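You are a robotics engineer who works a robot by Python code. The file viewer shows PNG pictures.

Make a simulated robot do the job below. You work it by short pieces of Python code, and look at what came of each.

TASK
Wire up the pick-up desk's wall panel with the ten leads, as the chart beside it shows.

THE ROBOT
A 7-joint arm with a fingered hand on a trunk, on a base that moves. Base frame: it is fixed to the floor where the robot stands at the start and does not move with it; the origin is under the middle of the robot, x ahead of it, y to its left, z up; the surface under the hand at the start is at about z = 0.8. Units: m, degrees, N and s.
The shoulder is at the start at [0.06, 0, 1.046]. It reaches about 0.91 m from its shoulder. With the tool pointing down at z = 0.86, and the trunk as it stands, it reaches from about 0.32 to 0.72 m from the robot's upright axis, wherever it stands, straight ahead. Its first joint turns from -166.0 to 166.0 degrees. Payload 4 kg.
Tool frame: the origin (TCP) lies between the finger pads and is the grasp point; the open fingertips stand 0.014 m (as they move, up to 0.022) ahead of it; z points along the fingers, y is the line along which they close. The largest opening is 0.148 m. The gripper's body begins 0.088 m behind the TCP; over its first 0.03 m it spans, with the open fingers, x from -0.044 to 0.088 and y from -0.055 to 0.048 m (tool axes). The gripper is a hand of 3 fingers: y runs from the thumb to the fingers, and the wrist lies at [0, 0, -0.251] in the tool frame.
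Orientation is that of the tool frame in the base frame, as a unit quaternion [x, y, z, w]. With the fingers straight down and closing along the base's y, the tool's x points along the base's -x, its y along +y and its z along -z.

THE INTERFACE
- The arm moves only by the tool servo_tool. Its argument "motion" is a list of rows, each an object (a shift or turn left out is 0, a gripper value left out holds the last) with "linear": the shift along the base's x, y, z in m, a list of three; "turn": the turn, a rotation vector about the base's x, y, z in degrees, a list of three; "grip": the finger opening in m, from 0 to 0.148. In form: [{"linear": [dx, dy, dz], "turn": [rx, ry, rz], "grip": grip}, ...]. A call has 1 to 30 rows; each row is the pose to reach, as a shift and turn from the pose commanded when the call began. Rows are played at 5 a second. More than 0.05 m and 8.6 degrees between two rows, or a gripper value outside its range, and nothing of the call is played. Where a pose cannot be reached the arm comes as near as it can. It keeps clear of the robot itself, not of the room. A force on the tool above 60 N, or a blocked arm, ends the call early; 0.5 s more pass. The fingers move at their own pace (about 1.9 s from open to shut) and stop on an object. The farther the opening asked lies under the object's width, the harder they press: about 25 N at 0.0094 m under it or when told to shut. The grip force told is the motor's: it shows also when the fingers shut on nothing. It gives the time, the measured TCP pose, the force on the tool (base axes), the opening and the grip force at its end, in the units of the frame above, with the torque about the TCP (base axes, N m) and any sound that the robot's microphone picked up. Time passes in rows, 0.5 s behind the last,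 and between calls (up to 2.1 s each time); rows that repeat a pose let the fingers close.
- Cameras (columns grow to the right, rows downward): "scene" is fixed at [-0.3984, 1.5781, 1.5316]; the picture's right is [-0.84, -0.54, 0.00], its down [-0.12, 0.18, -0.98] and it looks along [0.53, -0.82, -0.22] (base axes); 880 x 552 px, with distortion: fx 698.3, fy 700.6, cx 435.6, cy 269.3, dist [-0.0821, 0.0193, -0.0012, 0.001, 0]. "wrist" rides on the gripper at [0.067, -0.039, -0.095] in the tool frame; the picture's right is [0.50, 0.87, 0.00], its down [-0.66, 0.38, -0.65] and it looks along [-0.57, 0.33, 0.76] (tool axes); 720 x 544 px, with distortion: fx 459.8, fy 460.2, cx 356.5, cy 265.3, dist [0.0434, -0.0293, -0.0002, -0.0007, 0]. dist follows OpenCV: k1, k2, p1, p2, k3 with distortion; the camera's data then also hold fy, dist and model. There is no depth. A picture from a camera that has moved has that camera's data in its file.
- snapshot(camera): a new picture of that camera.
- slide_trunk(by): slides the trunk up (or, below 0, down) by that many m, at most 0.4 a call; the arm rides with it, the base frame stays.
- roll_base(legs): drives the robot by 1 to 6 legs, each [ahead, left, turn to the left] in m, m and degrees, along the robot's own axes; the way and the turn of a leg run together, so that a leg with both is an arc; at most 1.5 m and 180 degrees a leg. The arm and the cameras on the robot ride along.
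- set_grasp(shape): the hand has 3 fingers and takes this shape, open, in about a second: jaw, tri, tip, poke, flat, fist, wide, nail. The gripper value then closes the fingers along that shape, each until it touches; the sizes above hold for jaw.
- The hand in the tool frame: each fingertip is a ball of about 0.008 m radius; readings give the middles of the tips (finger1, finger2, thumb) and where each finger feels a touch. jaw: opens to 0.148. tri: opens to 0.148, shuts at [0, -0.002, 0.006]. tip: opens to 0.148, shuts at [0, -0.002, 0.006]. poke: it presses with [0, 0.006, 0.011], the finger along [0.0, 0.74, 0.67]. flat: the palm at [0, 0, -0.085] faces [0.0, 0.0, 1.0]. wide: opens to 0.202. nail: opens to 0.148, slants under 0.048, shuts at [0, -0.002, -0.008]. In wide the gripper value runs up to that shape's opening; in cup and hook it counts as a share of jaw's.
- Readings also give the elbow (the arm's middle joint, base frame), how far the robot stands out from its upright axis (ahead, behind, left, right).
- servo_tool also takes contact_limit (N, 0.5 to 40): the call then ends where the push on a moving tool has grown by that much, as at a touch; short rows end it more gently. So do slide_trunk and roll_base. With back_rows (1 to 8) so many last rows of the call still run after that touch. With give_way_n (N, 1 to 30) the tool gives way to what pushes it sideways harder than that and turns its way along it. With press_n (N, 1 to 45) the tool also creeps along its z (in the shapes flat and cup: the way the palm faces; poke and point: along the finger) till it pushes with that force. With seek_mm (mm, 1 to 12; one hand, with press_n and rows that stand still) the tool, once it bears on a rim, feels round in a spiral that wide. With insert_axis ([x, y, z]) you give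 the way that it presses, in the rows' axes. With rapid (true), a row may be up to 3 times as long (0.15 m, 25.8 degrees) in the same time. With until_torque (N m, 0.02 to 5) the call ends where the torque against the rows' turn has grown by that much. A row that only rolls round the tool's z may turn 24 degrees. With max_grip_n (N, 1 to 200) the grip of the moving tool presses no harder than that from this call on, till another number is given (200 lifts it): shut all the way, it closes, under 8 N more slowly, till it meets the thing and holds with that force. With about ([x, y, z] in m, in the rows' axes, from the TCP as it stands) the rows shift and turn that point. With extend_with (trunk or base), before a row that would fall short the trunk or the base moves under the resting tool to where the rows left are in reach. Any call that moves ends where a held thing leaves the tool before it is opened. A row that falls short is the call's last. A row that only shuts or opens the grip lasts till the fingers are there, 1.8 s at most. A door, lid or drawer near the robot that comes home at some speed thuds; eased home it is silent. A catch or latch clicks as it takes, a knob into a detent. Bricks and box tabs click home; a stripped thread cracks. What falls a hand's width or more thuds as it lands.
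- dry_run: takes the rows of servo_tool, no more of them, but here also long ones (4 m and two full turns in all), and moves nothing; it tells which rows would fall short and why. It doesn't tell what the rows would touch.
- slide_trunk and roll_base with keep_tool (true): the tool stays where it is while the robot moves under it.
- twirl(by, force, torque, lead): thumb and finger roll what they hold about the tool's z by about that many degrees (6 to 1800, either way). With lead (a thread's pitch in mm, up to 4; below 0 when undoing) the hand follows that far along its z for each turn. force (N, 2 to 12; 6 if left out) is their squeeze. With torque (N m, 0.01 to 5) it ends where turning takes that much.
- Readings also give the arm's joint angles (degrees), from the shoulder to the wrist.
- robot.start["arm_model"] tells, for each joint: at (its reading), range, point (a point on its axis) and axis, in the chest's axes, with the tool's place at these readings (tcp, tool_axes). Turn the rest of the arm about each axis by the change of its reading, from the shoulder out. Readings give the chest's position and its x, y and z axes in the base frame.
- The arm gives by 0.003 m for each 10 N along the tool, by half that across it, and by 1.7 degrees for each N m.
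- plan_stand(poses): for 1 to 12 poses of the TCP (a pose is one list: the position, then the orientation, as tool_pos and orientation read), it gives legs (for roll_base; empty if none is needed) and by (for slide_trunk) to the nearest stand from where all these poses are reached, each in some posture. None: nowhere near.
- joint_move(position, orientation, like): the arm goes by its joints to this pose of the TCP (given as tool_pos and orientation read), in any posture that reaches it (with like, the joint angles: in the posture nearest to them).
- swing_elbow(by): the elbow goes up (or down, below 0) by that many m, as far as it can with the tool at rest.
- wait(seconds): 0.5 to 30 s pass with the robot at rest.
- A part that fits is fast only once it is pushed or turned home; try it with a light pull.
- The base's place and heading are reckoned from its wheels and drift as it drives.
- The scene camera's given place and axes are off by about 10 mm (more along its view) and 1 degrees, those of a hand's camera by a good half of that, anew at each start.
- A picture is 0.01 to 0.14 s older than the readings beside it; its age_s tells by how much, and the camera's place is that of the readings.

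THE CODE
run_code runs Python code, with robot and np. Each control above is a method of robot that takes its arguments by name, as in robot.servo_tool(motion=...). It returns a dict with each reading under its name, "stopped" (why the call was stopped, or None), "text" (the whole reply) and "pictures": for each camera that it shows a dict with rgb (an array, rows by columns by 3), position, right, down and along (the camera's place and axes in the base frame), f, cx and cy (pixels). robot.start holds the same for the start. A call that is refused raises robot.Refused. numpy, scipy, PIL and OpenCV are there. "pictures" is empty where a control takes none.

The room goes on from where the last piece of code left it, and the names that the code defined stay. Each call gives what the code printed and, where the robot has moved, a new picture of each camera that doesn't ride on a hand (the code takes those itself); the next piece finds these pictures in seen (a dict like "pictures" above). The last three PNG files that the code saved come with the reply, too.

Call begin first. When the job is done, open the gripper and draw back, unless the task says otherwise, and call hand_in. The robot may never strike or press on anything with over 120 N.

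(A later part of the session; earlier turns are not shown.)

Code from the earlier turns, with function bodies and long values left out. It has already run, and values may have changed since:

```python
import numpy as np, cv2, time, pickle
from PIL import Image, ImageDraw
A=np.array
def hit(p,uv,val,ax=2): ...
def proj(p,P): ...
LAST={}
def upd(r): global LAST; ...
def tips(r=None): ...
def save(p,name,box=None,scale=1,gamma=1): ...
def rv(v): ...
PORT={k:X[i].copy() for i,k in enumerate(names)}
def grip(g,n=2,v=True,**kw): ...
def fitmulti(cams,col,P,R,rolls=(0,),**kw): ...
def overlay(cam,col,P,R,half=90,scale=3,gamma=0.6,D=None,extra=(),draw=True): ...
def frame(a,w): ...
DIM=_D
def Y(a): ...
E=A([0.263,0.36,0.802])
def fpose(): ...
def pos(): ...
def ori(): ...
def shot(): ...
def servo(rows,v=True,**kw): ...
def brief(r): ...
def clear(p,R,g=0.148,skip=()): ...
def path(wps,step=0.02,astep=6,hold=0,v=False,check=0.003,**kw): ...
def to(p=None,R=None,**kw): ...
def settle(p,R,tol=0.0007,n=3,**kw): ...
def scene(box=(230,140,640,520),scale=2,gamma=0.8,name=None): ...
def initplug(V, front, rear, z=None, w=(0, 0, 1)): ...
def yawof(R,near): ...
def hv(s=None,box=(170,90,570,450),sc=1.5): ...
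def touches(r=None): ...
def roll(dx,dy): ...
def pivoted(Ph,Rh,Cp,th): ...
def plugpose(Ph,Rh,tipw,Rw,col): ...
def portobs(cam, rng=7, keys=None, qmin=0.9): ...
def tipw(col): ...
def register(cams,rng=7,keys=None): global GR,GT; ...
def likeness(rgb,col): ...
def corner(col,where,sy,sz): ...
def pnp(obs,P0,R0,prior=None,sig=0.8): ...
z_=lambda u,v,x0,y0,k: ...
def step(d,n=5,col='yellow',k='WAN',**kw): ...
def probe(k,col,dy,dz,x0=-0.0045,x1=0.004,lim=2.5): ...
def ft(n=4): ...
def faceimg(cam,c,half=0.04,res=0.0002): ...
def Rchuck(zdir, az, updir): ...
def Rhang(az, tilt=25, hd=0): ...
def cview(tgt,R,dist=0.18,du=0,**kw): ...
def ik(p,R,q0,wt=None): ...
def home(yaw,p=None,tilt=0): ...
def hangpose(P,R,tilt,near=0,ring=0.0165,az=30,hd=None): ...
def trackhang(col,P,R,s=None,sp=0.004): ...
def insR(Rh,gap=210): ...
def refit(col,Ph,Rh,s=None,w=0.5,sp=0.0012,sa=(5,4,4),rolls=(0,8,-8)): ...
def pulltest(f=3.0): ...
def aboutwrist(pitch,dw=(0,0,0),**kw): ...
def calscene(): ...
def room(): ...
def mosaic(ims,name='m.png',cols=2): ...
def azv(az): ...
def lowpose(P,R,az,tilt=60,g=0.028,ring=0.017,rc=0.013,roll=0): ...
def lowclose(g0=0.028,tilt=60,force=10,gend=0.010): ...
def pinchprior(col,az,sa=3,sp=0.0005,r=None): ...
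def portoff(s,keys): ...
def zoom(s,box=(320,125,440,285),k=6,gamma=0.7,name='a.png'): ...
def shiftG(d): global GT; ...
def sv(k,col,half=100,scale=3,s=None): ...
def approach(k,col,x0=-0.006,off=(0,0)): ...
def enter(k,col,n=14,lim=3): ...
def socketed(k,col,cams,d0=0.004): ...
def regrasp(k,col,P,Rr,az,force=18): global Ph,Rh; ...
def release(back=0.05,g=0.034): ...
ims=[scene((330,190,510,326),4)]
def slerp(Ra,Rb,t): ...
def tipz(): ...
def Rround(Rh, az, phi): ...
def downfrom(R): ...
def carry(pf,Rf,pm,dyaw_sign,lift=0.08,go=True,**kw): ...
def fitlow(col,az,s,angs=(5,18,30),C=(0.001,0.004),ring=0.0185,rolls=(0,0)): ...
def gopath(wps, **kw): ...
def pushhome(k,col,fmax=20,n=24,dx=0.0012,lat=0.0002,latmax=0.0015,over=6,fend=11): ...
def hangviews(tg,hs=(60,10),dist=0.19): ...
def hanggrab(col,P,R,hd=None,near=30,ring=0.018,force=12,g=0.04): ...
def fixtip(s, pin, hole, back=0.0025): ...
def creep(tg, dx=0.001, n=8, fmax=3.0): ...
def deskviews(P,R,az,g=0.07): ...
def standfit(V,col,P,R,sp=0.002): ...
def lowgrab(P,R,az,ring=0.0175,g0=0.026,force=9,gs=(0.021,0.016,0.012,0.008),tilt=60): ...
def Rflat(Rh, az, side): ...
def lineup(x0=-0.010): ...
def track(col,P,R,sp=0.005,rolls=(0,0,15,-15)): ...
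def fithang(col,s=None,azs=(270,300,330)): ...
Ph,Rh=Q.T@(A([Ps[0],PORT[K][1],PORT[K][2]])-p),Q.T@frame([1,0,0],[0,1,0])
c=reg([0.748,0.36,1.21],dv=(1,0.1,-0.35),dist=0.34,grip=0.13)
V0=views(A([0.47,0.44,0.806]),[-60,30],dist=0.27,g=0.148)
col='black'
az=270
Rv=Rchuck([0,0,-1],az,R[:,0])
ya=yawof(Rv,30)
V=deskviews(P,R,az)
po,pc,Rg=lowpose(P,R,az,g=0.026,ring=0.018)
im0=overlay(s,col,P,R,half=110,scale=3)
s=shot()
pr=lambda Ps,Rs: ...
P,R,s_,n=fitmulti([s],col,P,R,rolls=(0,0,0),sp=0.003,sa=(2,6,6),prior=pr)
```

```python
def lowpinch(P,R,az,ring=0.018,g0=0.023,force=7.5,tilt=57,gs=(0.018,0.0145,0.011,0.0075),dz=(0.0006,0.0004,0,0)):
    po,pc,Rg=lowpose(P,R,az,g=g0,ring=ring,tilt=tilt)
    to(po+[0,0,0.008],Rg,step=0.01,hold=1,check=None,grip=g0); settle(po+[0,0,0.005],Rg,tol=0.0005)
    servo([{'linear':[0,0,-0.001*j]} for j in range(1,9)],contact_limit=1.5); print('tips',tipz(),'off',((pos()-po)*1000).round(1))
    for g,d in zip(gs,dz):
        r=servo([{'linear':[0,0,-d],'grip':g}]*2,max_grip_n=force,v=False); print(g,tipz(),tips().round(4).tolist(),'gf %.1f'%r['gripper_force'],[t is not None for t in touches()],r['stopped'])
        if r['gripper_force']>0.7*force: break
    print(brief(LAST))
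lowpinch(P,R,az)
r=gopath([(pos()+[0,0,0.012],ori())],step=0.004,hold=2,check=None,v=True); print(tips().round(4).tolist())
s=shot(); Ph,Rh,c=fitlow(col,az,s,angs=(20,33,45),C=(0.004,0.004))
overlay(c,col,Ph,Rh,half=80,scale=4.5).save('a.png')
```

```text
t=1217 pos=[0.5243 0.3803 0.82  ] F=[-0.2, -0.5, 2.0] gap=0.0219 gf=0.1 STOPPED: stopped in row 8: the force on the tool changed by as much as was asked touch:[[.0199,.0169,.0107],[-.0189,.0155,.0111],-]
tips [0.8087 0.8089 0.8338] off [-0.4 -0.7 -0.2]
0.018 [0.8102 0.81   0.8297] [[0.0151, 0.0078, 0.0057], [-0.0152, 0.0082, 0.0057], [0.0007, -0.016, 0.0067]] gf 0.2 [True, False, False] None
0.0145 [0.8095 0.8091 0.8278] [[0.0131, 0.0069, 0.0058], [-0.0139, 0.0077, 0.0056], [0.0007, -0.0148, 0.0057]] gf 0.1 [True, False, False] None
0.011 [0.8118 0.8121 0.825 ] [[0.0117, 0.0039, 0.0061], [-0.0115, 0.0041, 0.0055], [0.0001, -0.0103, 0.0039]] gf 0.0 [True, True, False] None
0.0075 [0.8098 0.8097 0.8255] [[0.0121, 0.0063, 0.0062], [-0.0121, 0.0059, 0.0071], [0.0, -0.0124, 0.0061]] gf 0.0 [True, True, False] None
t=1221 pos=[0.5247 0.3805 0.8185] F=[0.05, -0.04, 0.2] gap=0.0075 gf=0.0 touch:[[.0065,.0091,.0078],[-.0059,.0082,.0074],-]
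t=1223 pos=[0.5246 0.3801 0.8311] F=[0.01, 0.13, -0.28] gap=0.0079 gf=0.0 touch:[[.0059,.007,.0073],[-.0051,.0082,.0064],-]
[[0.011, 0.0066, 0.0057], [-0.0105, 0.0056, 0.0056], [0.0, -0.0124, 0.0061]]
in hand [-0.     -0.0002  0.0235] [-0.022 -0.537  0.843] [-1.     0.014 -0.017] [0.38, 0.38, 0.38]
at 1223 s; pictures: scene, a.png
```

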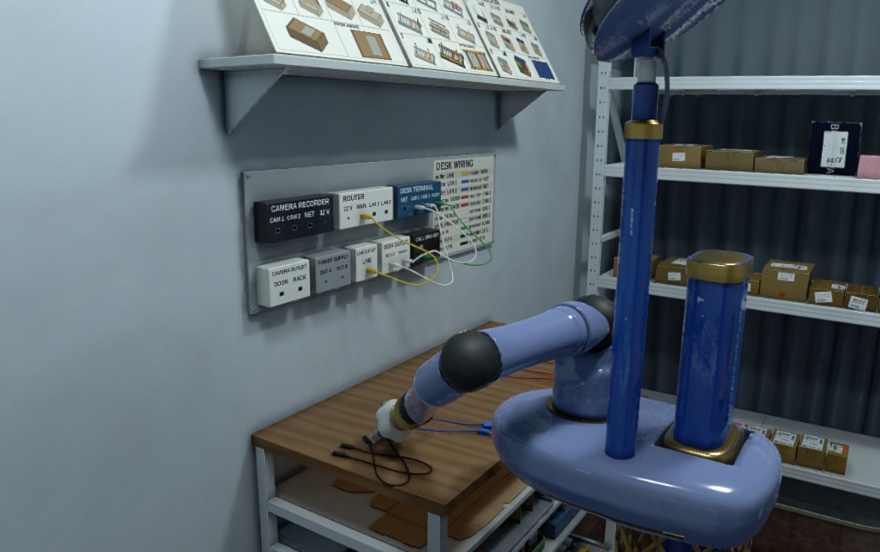

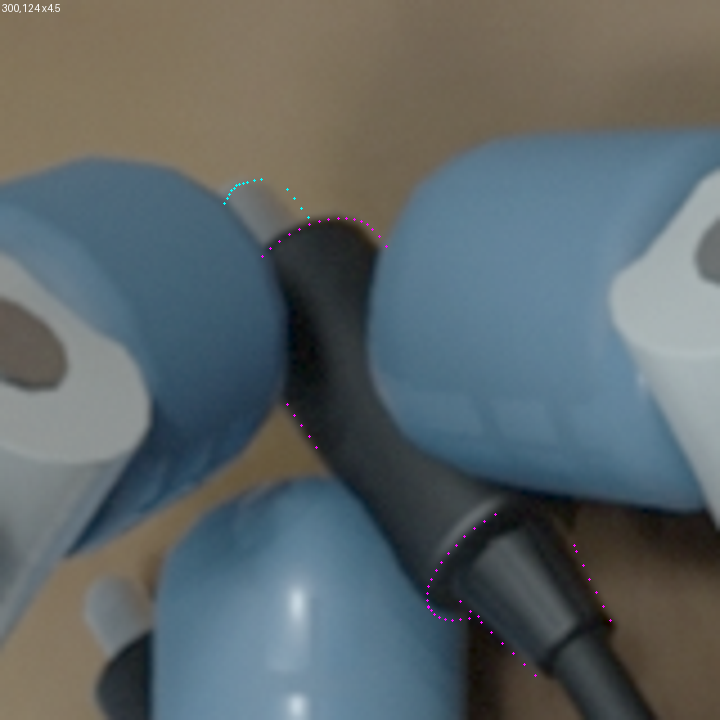

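```python
p0,R0=fpose()
r=gopath([(A([0.58,0.34,0.85]),R0),(A([0.64,0.29,0.90]),R0),(A([0.62,0.30,0.98]),R0)],step=0.015,hold=2,v=True); print(tips().round(4).tolist())
s=shot(); Ph,Rh,c=fitlow(col,az,s,angs=(20,33,45),C=(0.005,0.006))
mosaic([overlay(c,col,Ph,Rh,half=80,scale=4.5),scene((250,300,520,520),3.5)])
```

```text
t=1227 pos=[0.6212 0.3002 0.9804] F=[-0.09, 0.11, 0.0] gap=0.0075 gf=0.1 touch:[[.005,.0072,.0068],[-.0049,.0059,.0074],-]
[[0.011, 0.0066, 0.0057], [-0.0105, 0.0056, 0.0056], [0.0, -0.0124, 0.0061]]
in hand [-0.0003 -0.0012  0.0237] [-0.027 -0.59   0.807] [-1.     0.013 -0.024] [0.46, 0.46, 0.46]
at 1227 s; pictures: scene, m.png
```

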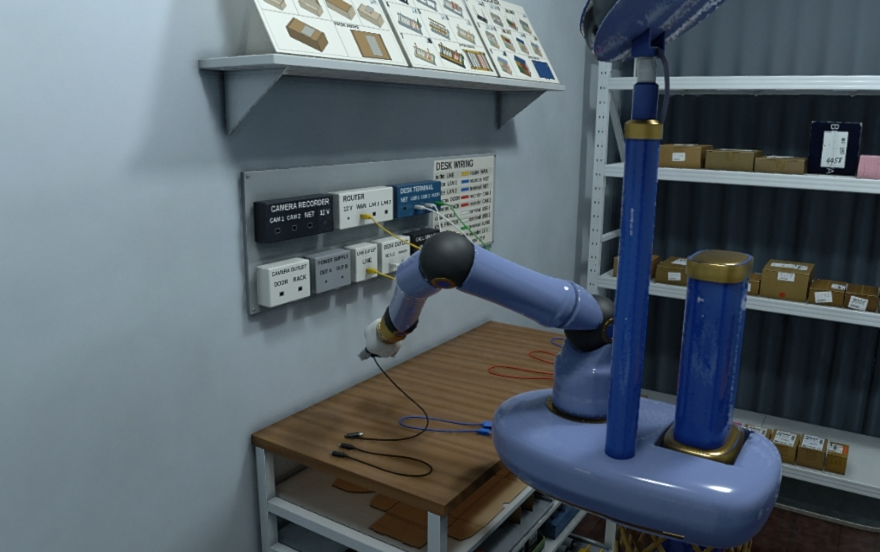

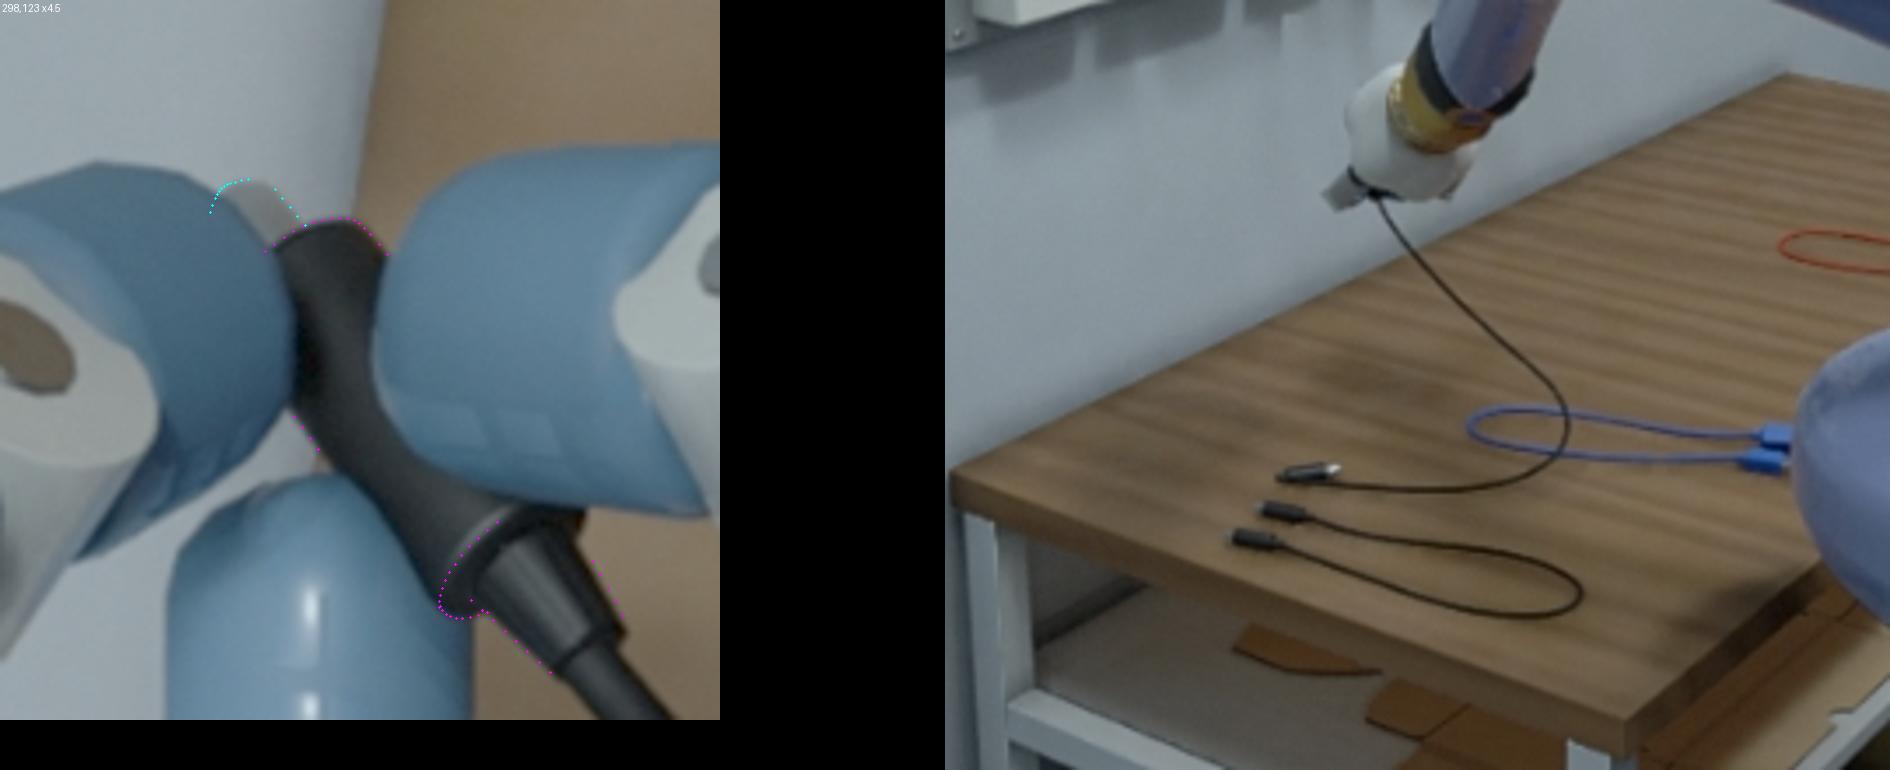

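```python
K='R12'; print(LAST['joint angles'])
p0,R0=fpose()
for phi in (-25,0,25):
    Rt=Rround(Rh,az,phi); Rw=Rt@Rh
    pf,Rf=plugpose(Ph,Rh,PORT[K]+[-0.025,0,0],Rw,col)
    print(phi,clear(pf+[0.033,0,0],Rf,0.008))
    try:
        r=path([(A([0.60,0.30,1.12]),slerp(R0,Rf,0.4)),(A([0.63,0.27,1.29]),Rf),(pf,Rf)],step=0.018,hold=3,v=True); break
    except RuntimeError as e:
        print(phi,e)
        if 'stopped' in str(e): break
print(LAST['joint angles'])
s=shot(); Ph,Rh,c=fitlow(col,az,s,angs=(33,45,55),C=(0.005,0.006)); d=portoff(s,[K])
mosaic([overlay(c,col,Ph,Rh,half=110,scale=3.5),scene((250,150,520,450),3)])
```

```text
[-63.4, 61.5, -63.7, 119.2, -7.5, -8.8, -104.0]
-25 (0.0006, 'up', 14)
t=1232 pos=[0.6932 0.2376 1.2909] F=[0.44, 0.1, 0.09] gap=0.0071 gf=0.0 | heard: thud
[-14.2, 12.9, -19.4, 92.6, -28.1, 20.2, -173.6]
in hand [ 0.0008 -0.0114  0.0147] [ 0.025 -0.721  0.693] [-1.    -0.016  0.019] [0.2, 0.2, 0.2]
port offsets {'R12': array([-0.2, -2.8])}
at 1234 s; pictures: scene, m.png
```

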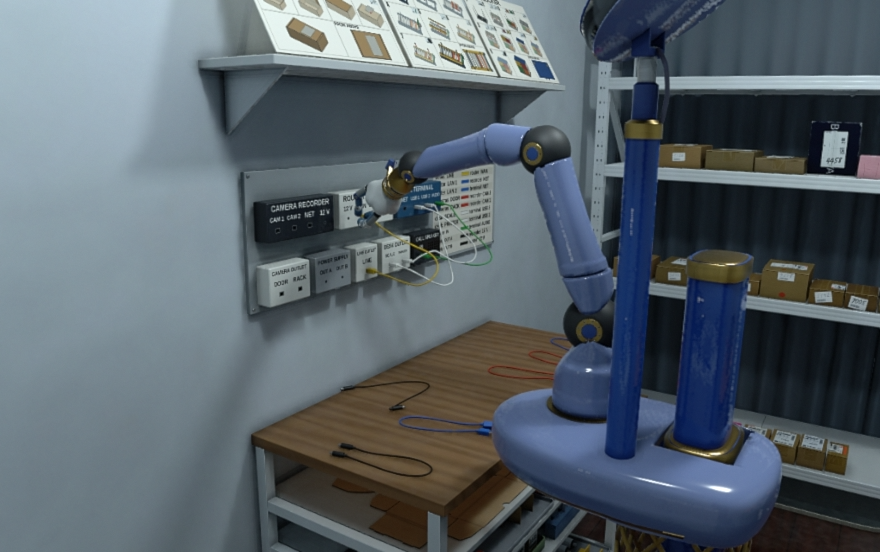

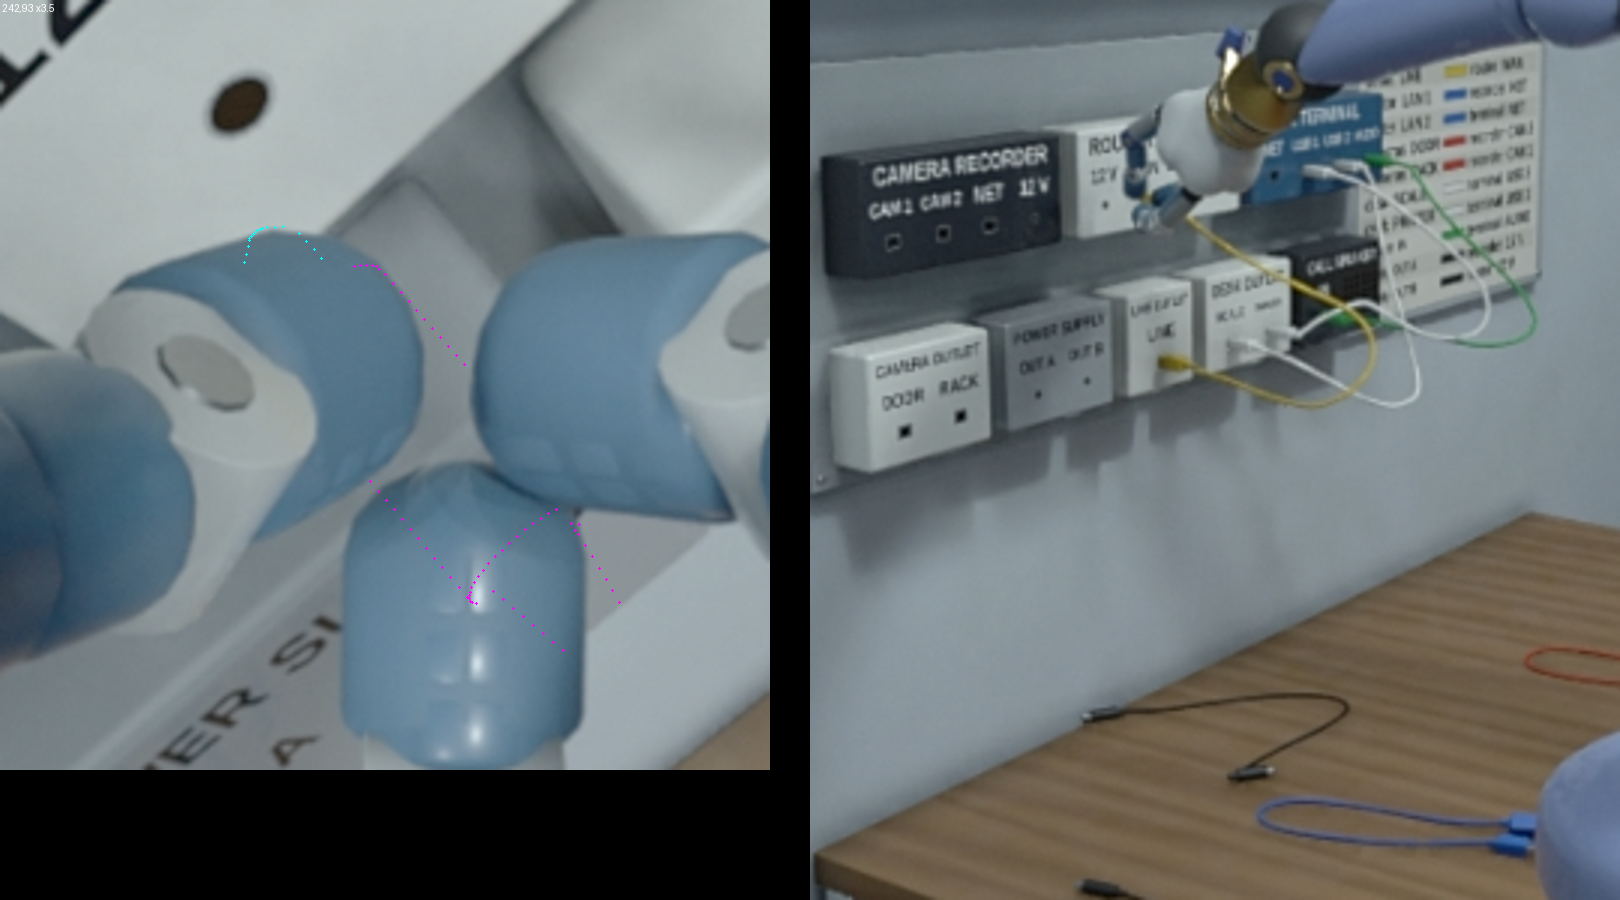

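```python
aboutwrist(40,dw=(-0.04,0.04,0.0),v=True)
home(20,p=[0.46,0.33,1.05])
V0=[cview(A([0.69,0.22,0.805]),rv([0,-25,0])@Y(a),0.27,grip=0.148) for a in (-20,50)]
mosaic([hv(v,(0,0,720,544),1.35) for v in V0])
```

```text
t=1237 pos=[0.5189 0.2779 1.1896] F=[1.1, 0.5, -0.6] gap=0.0072 gf=0.1
t=1239 pos=[0.4593 0.3307 1.0487] F=[-0.1, 0.1, 0.6] gap=0.0072 gf=0.1 [2.4, 14.1, 3.8, 113.0, -1.1, 53.0, -108.8]
at 1244 s; pictures: scene, m.png
```

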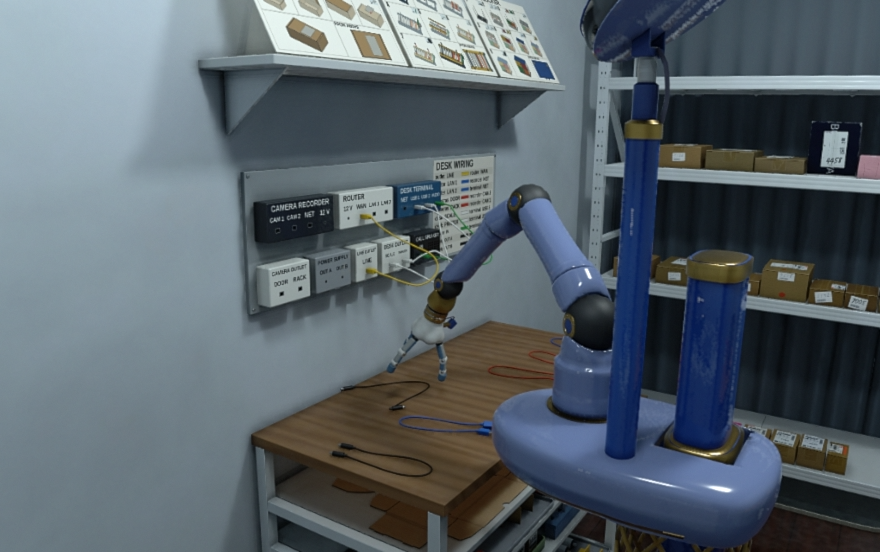

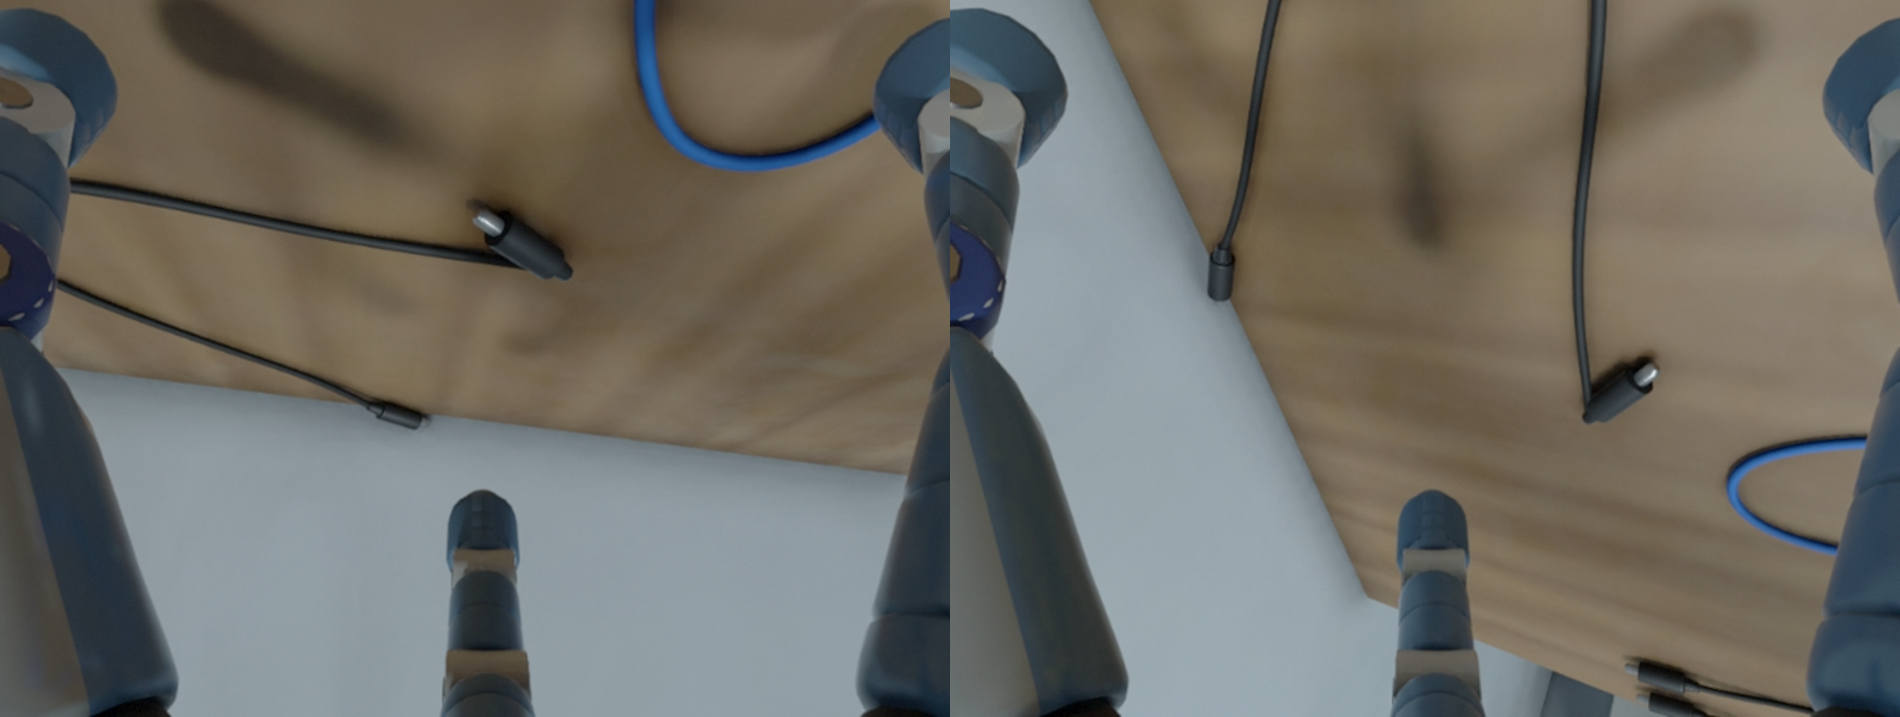

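```python
P,R=initplug(V0,[(375,174),(523,288)],[(418,199),(491,311)]); print(P,R[:,0])
P,R,s_,n=fitmulti(V0,col,P,R,rolls=(0,0,0),sp=0.002,sa=(2,6,6)); print(P,R[:,0],s_/n)
Pw,Rw_=initplug(V0,[(317,319),(205,224)],[(290,311),(206,196)]); print(Pw,Rw_[:,0])
print([hit(V0[0],uv,0.802).round(3) for uv in [(380,198),(270,183),(160,160),(56,141)]])
mosaic([overlay(v,col,P,R,half=60,scale=6) for v in V0])
```

```text
[0.5958 0.2126 0.8078] [-0.5611 -0.8263  0.0494]
[0.5964 0.2134 0.8073] [-0.5732 -0.8192  0.0165] 0.4367522126419738
[0.7966 0.2054 0.8072] [0.4446 0.8952 0.0316]
[array([0.621, 0.22 , 0.802]), array([0.623, 0.17 , 0.802]), array([0.619, 0.124, 0.802]), array([0.618, 0.084, 0.802])]
at 1244 s; pictures: m.png
```

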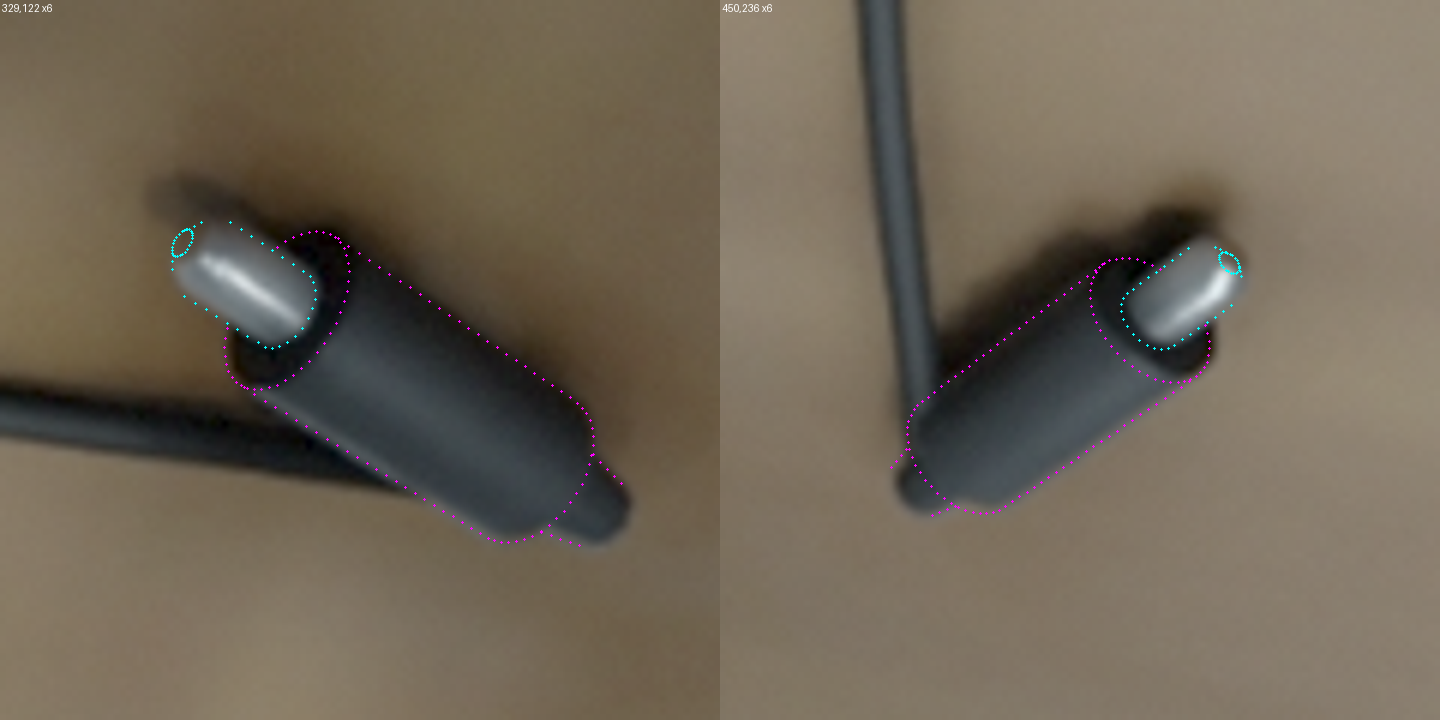

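```python
def onetip(g=0.09,hd=0,t=15):
    h=A([np.cos(np.radians(hd)),np.sin(np.radians(hd)),0]); t=np.radians(t)
    return Rchuck(-h*np.sin(t)+A([0,0,-np.cos(t)]),270,h)
Rt=onetip(hd=-30); grip(0.09,n=1,v=False); th=tips()[2]
B=P-0.0335*R[:,0]; print(B,th)
def tp(ang,r,z): return A([B[0]+r*np.cos(np.radians(ang)),B[1]+r*np.sin(np.radians(ang)),z])-Rt@th
to(tp(-102,0.039,0.84),Rt,hold=1); settle(tp(-102,0.039,0.835),Rt)
r=to(tp(-102,0.039,0.8095),Rt,step=0.005,check=None,contact_limit=2,v=True)
path([(tp(a,rr,0.8095),Rt) for a,rr in [(-115,0.034),(-130,0.03),(-150,0.028),(-170,0.027),(-190,0.027),(-210,0.028),(-230,0.03),(-245,0.032)]],step=0.005,check=None,contact_limit=3,v=True)
to(pos()+[0,0,0.05],step=0.015,check=None)
V0=[cview(A([0.615,0.25,0.805]),rv([0,-15,0])@Y(a),0.22,grip=0.12) for a in (50,-20)]
mosaic([hv(v,(0,0,720,544),1.35) for v in V0])
```

```text
[0.6156 0.2408 0.8067] [-0.0005 -0.0524  0.0062]
t=1251 pos=[0.5642 0.2266 0.8293] F=[-0.6, -0.6, -1.1] gap=0.0893 gf=0.1
t=1255 pos=[0.5583 0.2952 0.8294] F=[0.1, 0.1, 0.6] gap=0.0891 gf=0.0
at 1260 s; pictures: scene, m.png
```

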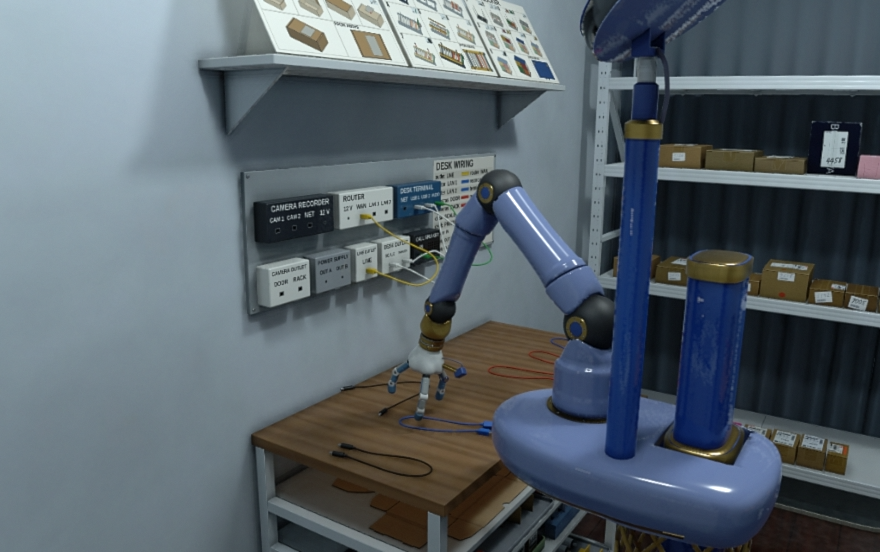

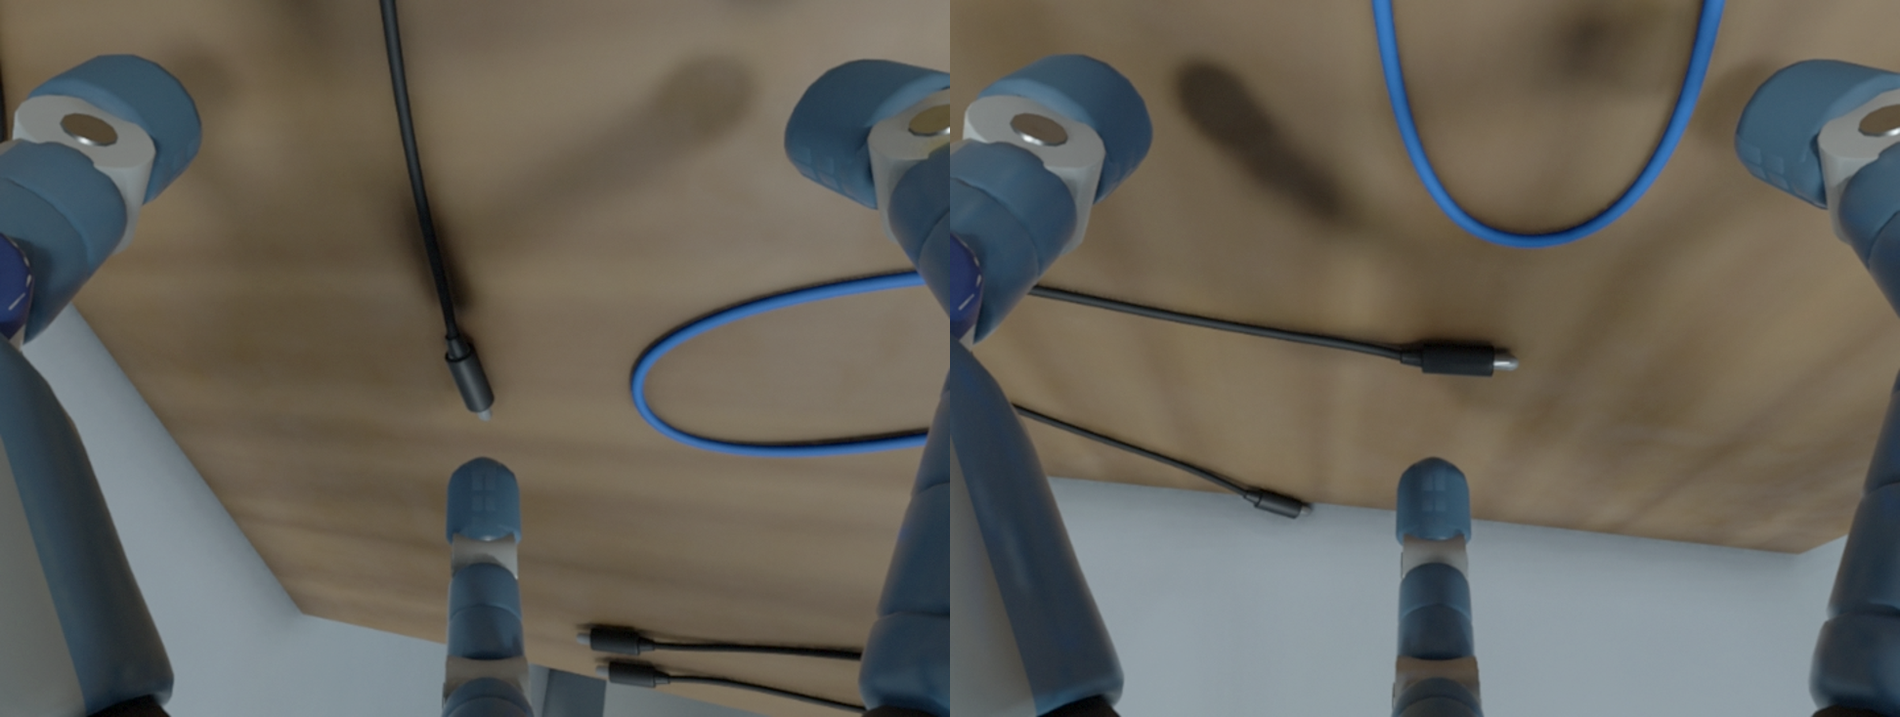

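```python
P,R=initplug(V0,[(364,305),(412,274)],[(348,267),(358,272)]); 
P,R,s_,n=fitmulti(V0,col,P,R,rolls=(0,0,0),sp=0.002,sa=(2,4,4)); print(P,R[:,0],s_/n)
Pk,Rk=P,R
to(pos()+[-0.02,0.1,0.04])
E=[cview(A([0.68,0.54,0.80]),Rv,0.19,grip=0.12) for Rv in (rv([0,-20,0])@Y(0),rv([0,-15,0])@rv([-15,0,0])@Y(-150+360-360+90))]
ims=[]
for v in E:
    im=save(v,None,(0,0,720,544),1.35,0.7); dr=ImageDraw.Draw(im)
    for x in np.arange(0.6,0.78,0.02):
        u=(proj(v,A([x,0.54,0.8]))+0.5)*1.35; dr.ellipse((u[0]-1.5,u[1]-1.5,u[0]+1.5,u[1]+1.5),fill='red')
    ims.append(im)
mosaic(ims); print([v['position'] for v in E])
```

```text
[0.6174 0.2757 0.8052] [-0.1069  0.9942 -0.0079] 0.5097223775882253
Traceback (most recent call last):
  File "code189", line 5, in <module>
    E=[cview(A([0.68,0.54,0.80]),Rv,0.19,grip=0.12) for Rv in (rv([0,-20,0])@Y(0),rv([0,-15,0])@rv([-15,0,0])@Y(-150+360-360+90))]
       ~~~~~^^^^^^^^^^^^^^^^^^^^^^^^^^^^^^^^^^^^^^^
  File "code70", line 7, in cview
    p=A(tgt)-R@(CAM_T+EX[:3]/1000+CAM_R[:,2]*dist+CAM_R[:,1]*du); to(p,R,hold=2,**{'step':0.03,'astep':8,**kw}); return shot()
                                                                  ~~^^^^^^^^^^^^^^^^^^^^^^^^^^^^^^^^^^^^^^^^^^^
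RuntimeError: clearance (0.0016, 'table', 0)
at 1262 s; pictures: scene
```

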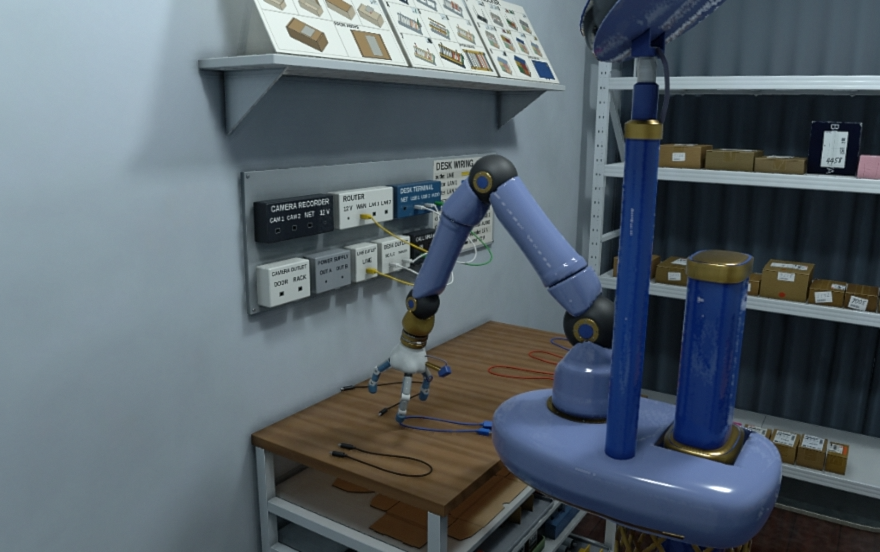

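```python
E=[]
for Rv in (rv([0,-10,0])@Y(-30),rv([-12,0,0])@rv([0,-10,0])@Y(-100)):
    E.append(cview(A([0.68,0.54,0.80]),Rv,0.23,grip=0.10))
ims=[]
for v in E:
    im=save(v,None,(0,0,720,544),1.35,0.7); dr=ImageDraw.Draw(im)
    for x in np.arange(0.6,0.78,0.02):
        u=(proj(v,A([x,0.54,0.8]))+0.5)*1.35; dr.ellipse((u[0]-1.5,u[1]-1.5,u[0]+1.5,u[1]+1.5),fill='red')
    ims.append(im)
mosaic(ims); print([v['position'] for v in E])
```

```text
[array([0.5007, 0.5401, 0.9453]), array([0.6011, 0.714 , 0.931 ])]
at 1266 s; pictures: scene, m.png
```

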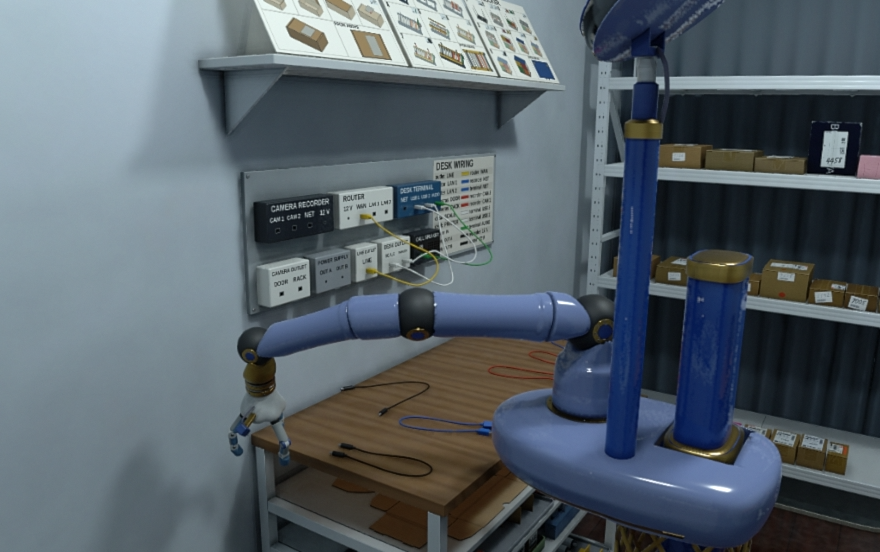

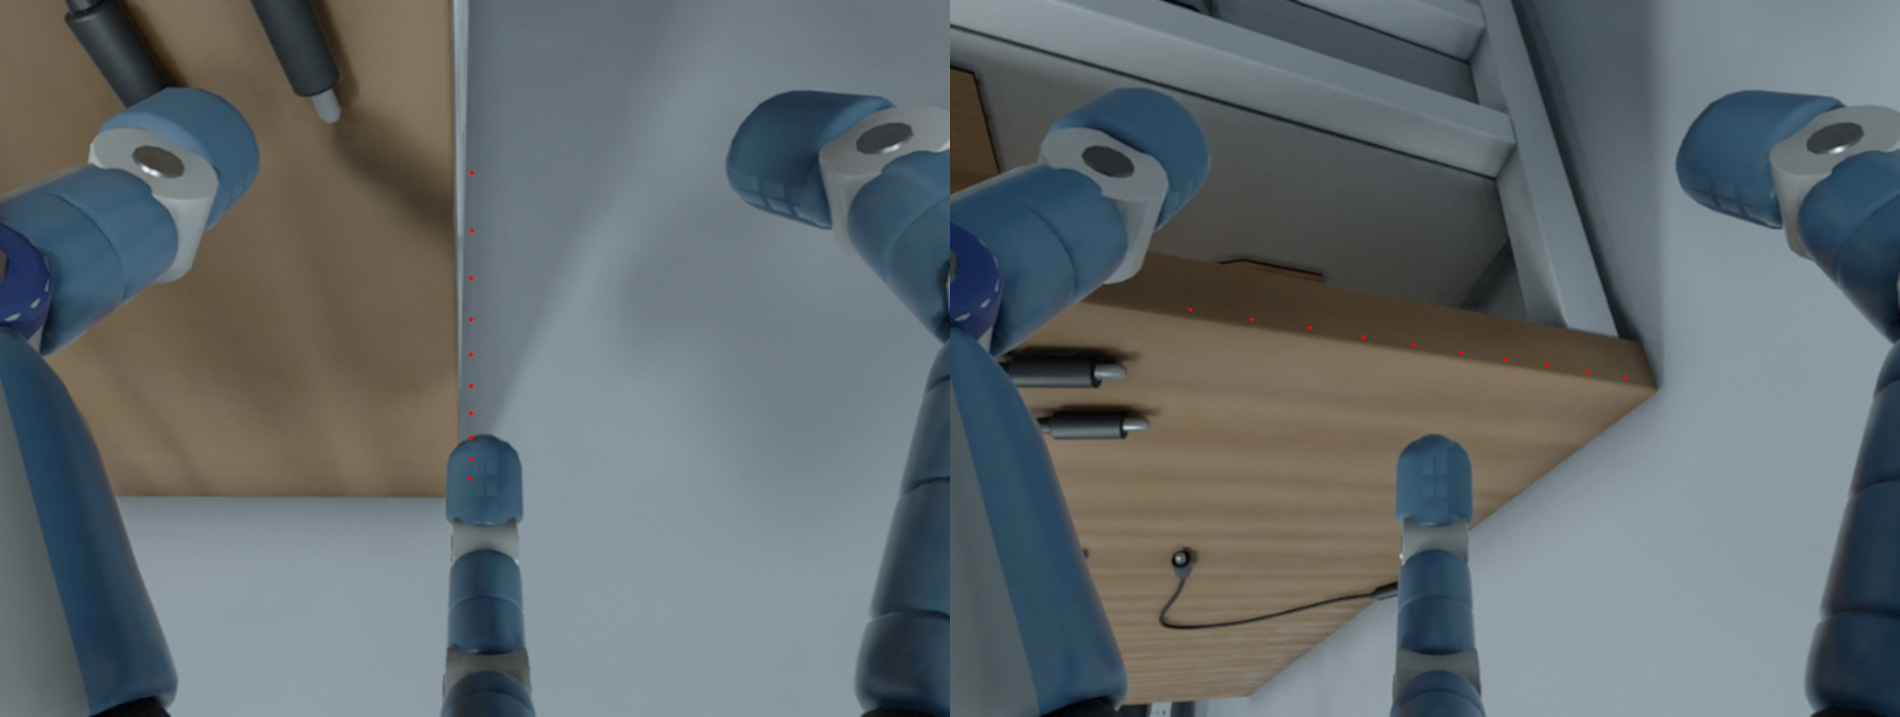

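```python
v=E[0]; g=v['rgb'].astype(float); col_=g[...,2]-g[...,0]
pts=[]
for row in range(120,310,20):
    pr_=col_[row-2:row+3,330:362].mean(0); i=np.argmax(np.diff(pr_)); w=np.diff(pr_)[i-1:i+2]; u=330+i+0.5+(w[2]-w[0])/w.sum(); pts.append(hit(v,(u,row),0.8))
pts=A(pts); EDGE=np.polyfit(pts[:,0],pts[:,1],1); print(pts[:,:2].round(4).tolist(),np.polyval(EDGE,0.68))
P,R=Pk,Rk
to(pos()+[-0.08,-0.1,0.08])
Rv=Rchuck([0,0,-1],az,R[:,0]); ya=yawof(Rv,-170); print(ya)
home(ya,p=[0.52,0.30,0.97])
V=deskviews(P,R,az); print(LAST['joint angles'])
P,R,s_,n=fitmulti(V,col,P,R,rolls=(0,0),sp=0.001,sa=(2,3,3)); print(P,R[:,0],s_/n)
po,pc,Rg=lowpose(P,R,az,g=0.023,ring=0.018,tilt=57)
to(po+[0,0,0.014],Rg,step=0.015,hold=1,check=None,grip=0.023)
lowpinch(P,R,az,gs=(0.018,0.0145,0.011,0.007))
r=gopath([(pos()+[0,0,0.015],ori())],step=0.004,hold=2,check=None,v=True); print(tips().round(4).tolist())
s=shot(); Ph,Rh,c=fitlow(col,az,s,angs=(20,33,45),C=(0.004,0.004))
mosaic([overlay(V[1],col,P,R,half=80,scale=4),overlay(c,col,Ph,Rh,half=80,scale=4.5)])
```

```text
[[0.5956, 0.5351], [0.604, 0.5353], [0.6131, 0.5355], [0.6231, 0.5353], [0.634, 0.5348], [0.6459, 0.535], [0.659, 0.5348], [0.6735, 0.535], [0.6895, 0.5348], [0.7075, 0.5346]] 0.5348127235105714
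-173.8620982965897
t=1270 pos=[0.5203 0.2998 0.9695] F=[0.5, -0.4, -0.3] gap=0.0987 gf=0.0 [2.7, 30.4, 0.0, 104.1, -0.2, 45.5, 80.6]
would fall short: row 5, 6, 7, 8 (row 5: the arm is stretched; short by 0.005 m and 4.0 degrees; no clear posture reaches the last pose from here; it does with the base 0.1 m ahead and 0.0 to the left; it does with the tool turned by [2.0, -18.0, -24.0] degrees about the base axes; with extend_with the robot looks for a place from which the rows are in reach)
Traceback (most recent call last):
  File "code191", line 10, in <module>
    V=deskviews(P,R,az); print(LAST['joint angles'])
  File "code150", line 8, in deskviews
    to(p,Rv,hold=2,grip=g,step=0.03,astep=8); out.append(shot())
    ~~^^^^^^^^^^^^^^^^^^^^^^^^^^^^^^^^^^^^^^
RuntimeError: dry fail at 0/8
at 1272 s; pictures: scene
```

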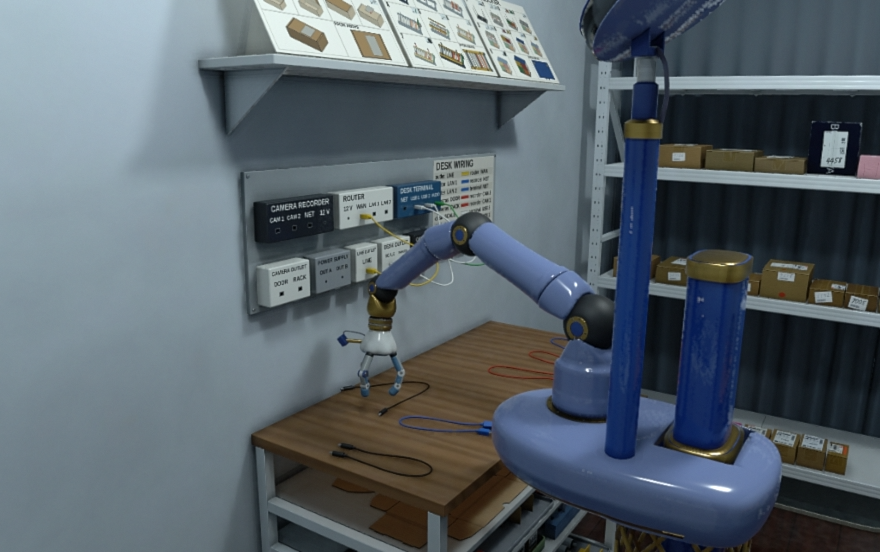

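```python
to(pos()+[-0.09,0,0.14])
r=upd(robot.slide_trunk(by=-0.09)); print(brief(r),r['chest position'])
roll(0,-0.11)
V=deskviews(P,R,az); print(LAST['joint angles'])
P,R,s_,n=fitmulti(V,col,P,R,rolls=(0,0,0),sp=0.003,sa=(2,3,3)); print(P,R[:,0],s_/n)
mosaic([overlay(v,col,P,R,half=80,scale=4) for v in V])
```

```text
t=1276 pos=[0.5497 0.2682 0.9194] F=[0.0, -0.9, -0.3] gap=0.0706 gf=0.0 [0.0093, 0.3302, 1.0579]
t=1277 pos=[0.5463 0.157  0.9188] F=[0.0, 0.3, -0.2] gap=0.0706 gf=0.1 base [0.    0.22  1.059]
[23.5, 75.0, 21.7, 40.4, 26.5, 87.4, 62.6]
[0.6164 0.2723 0.8069] [-0.145   0.9894 -0.0111] 0.4747145456896902
at 1281 s; pictures: scene, m.png
```

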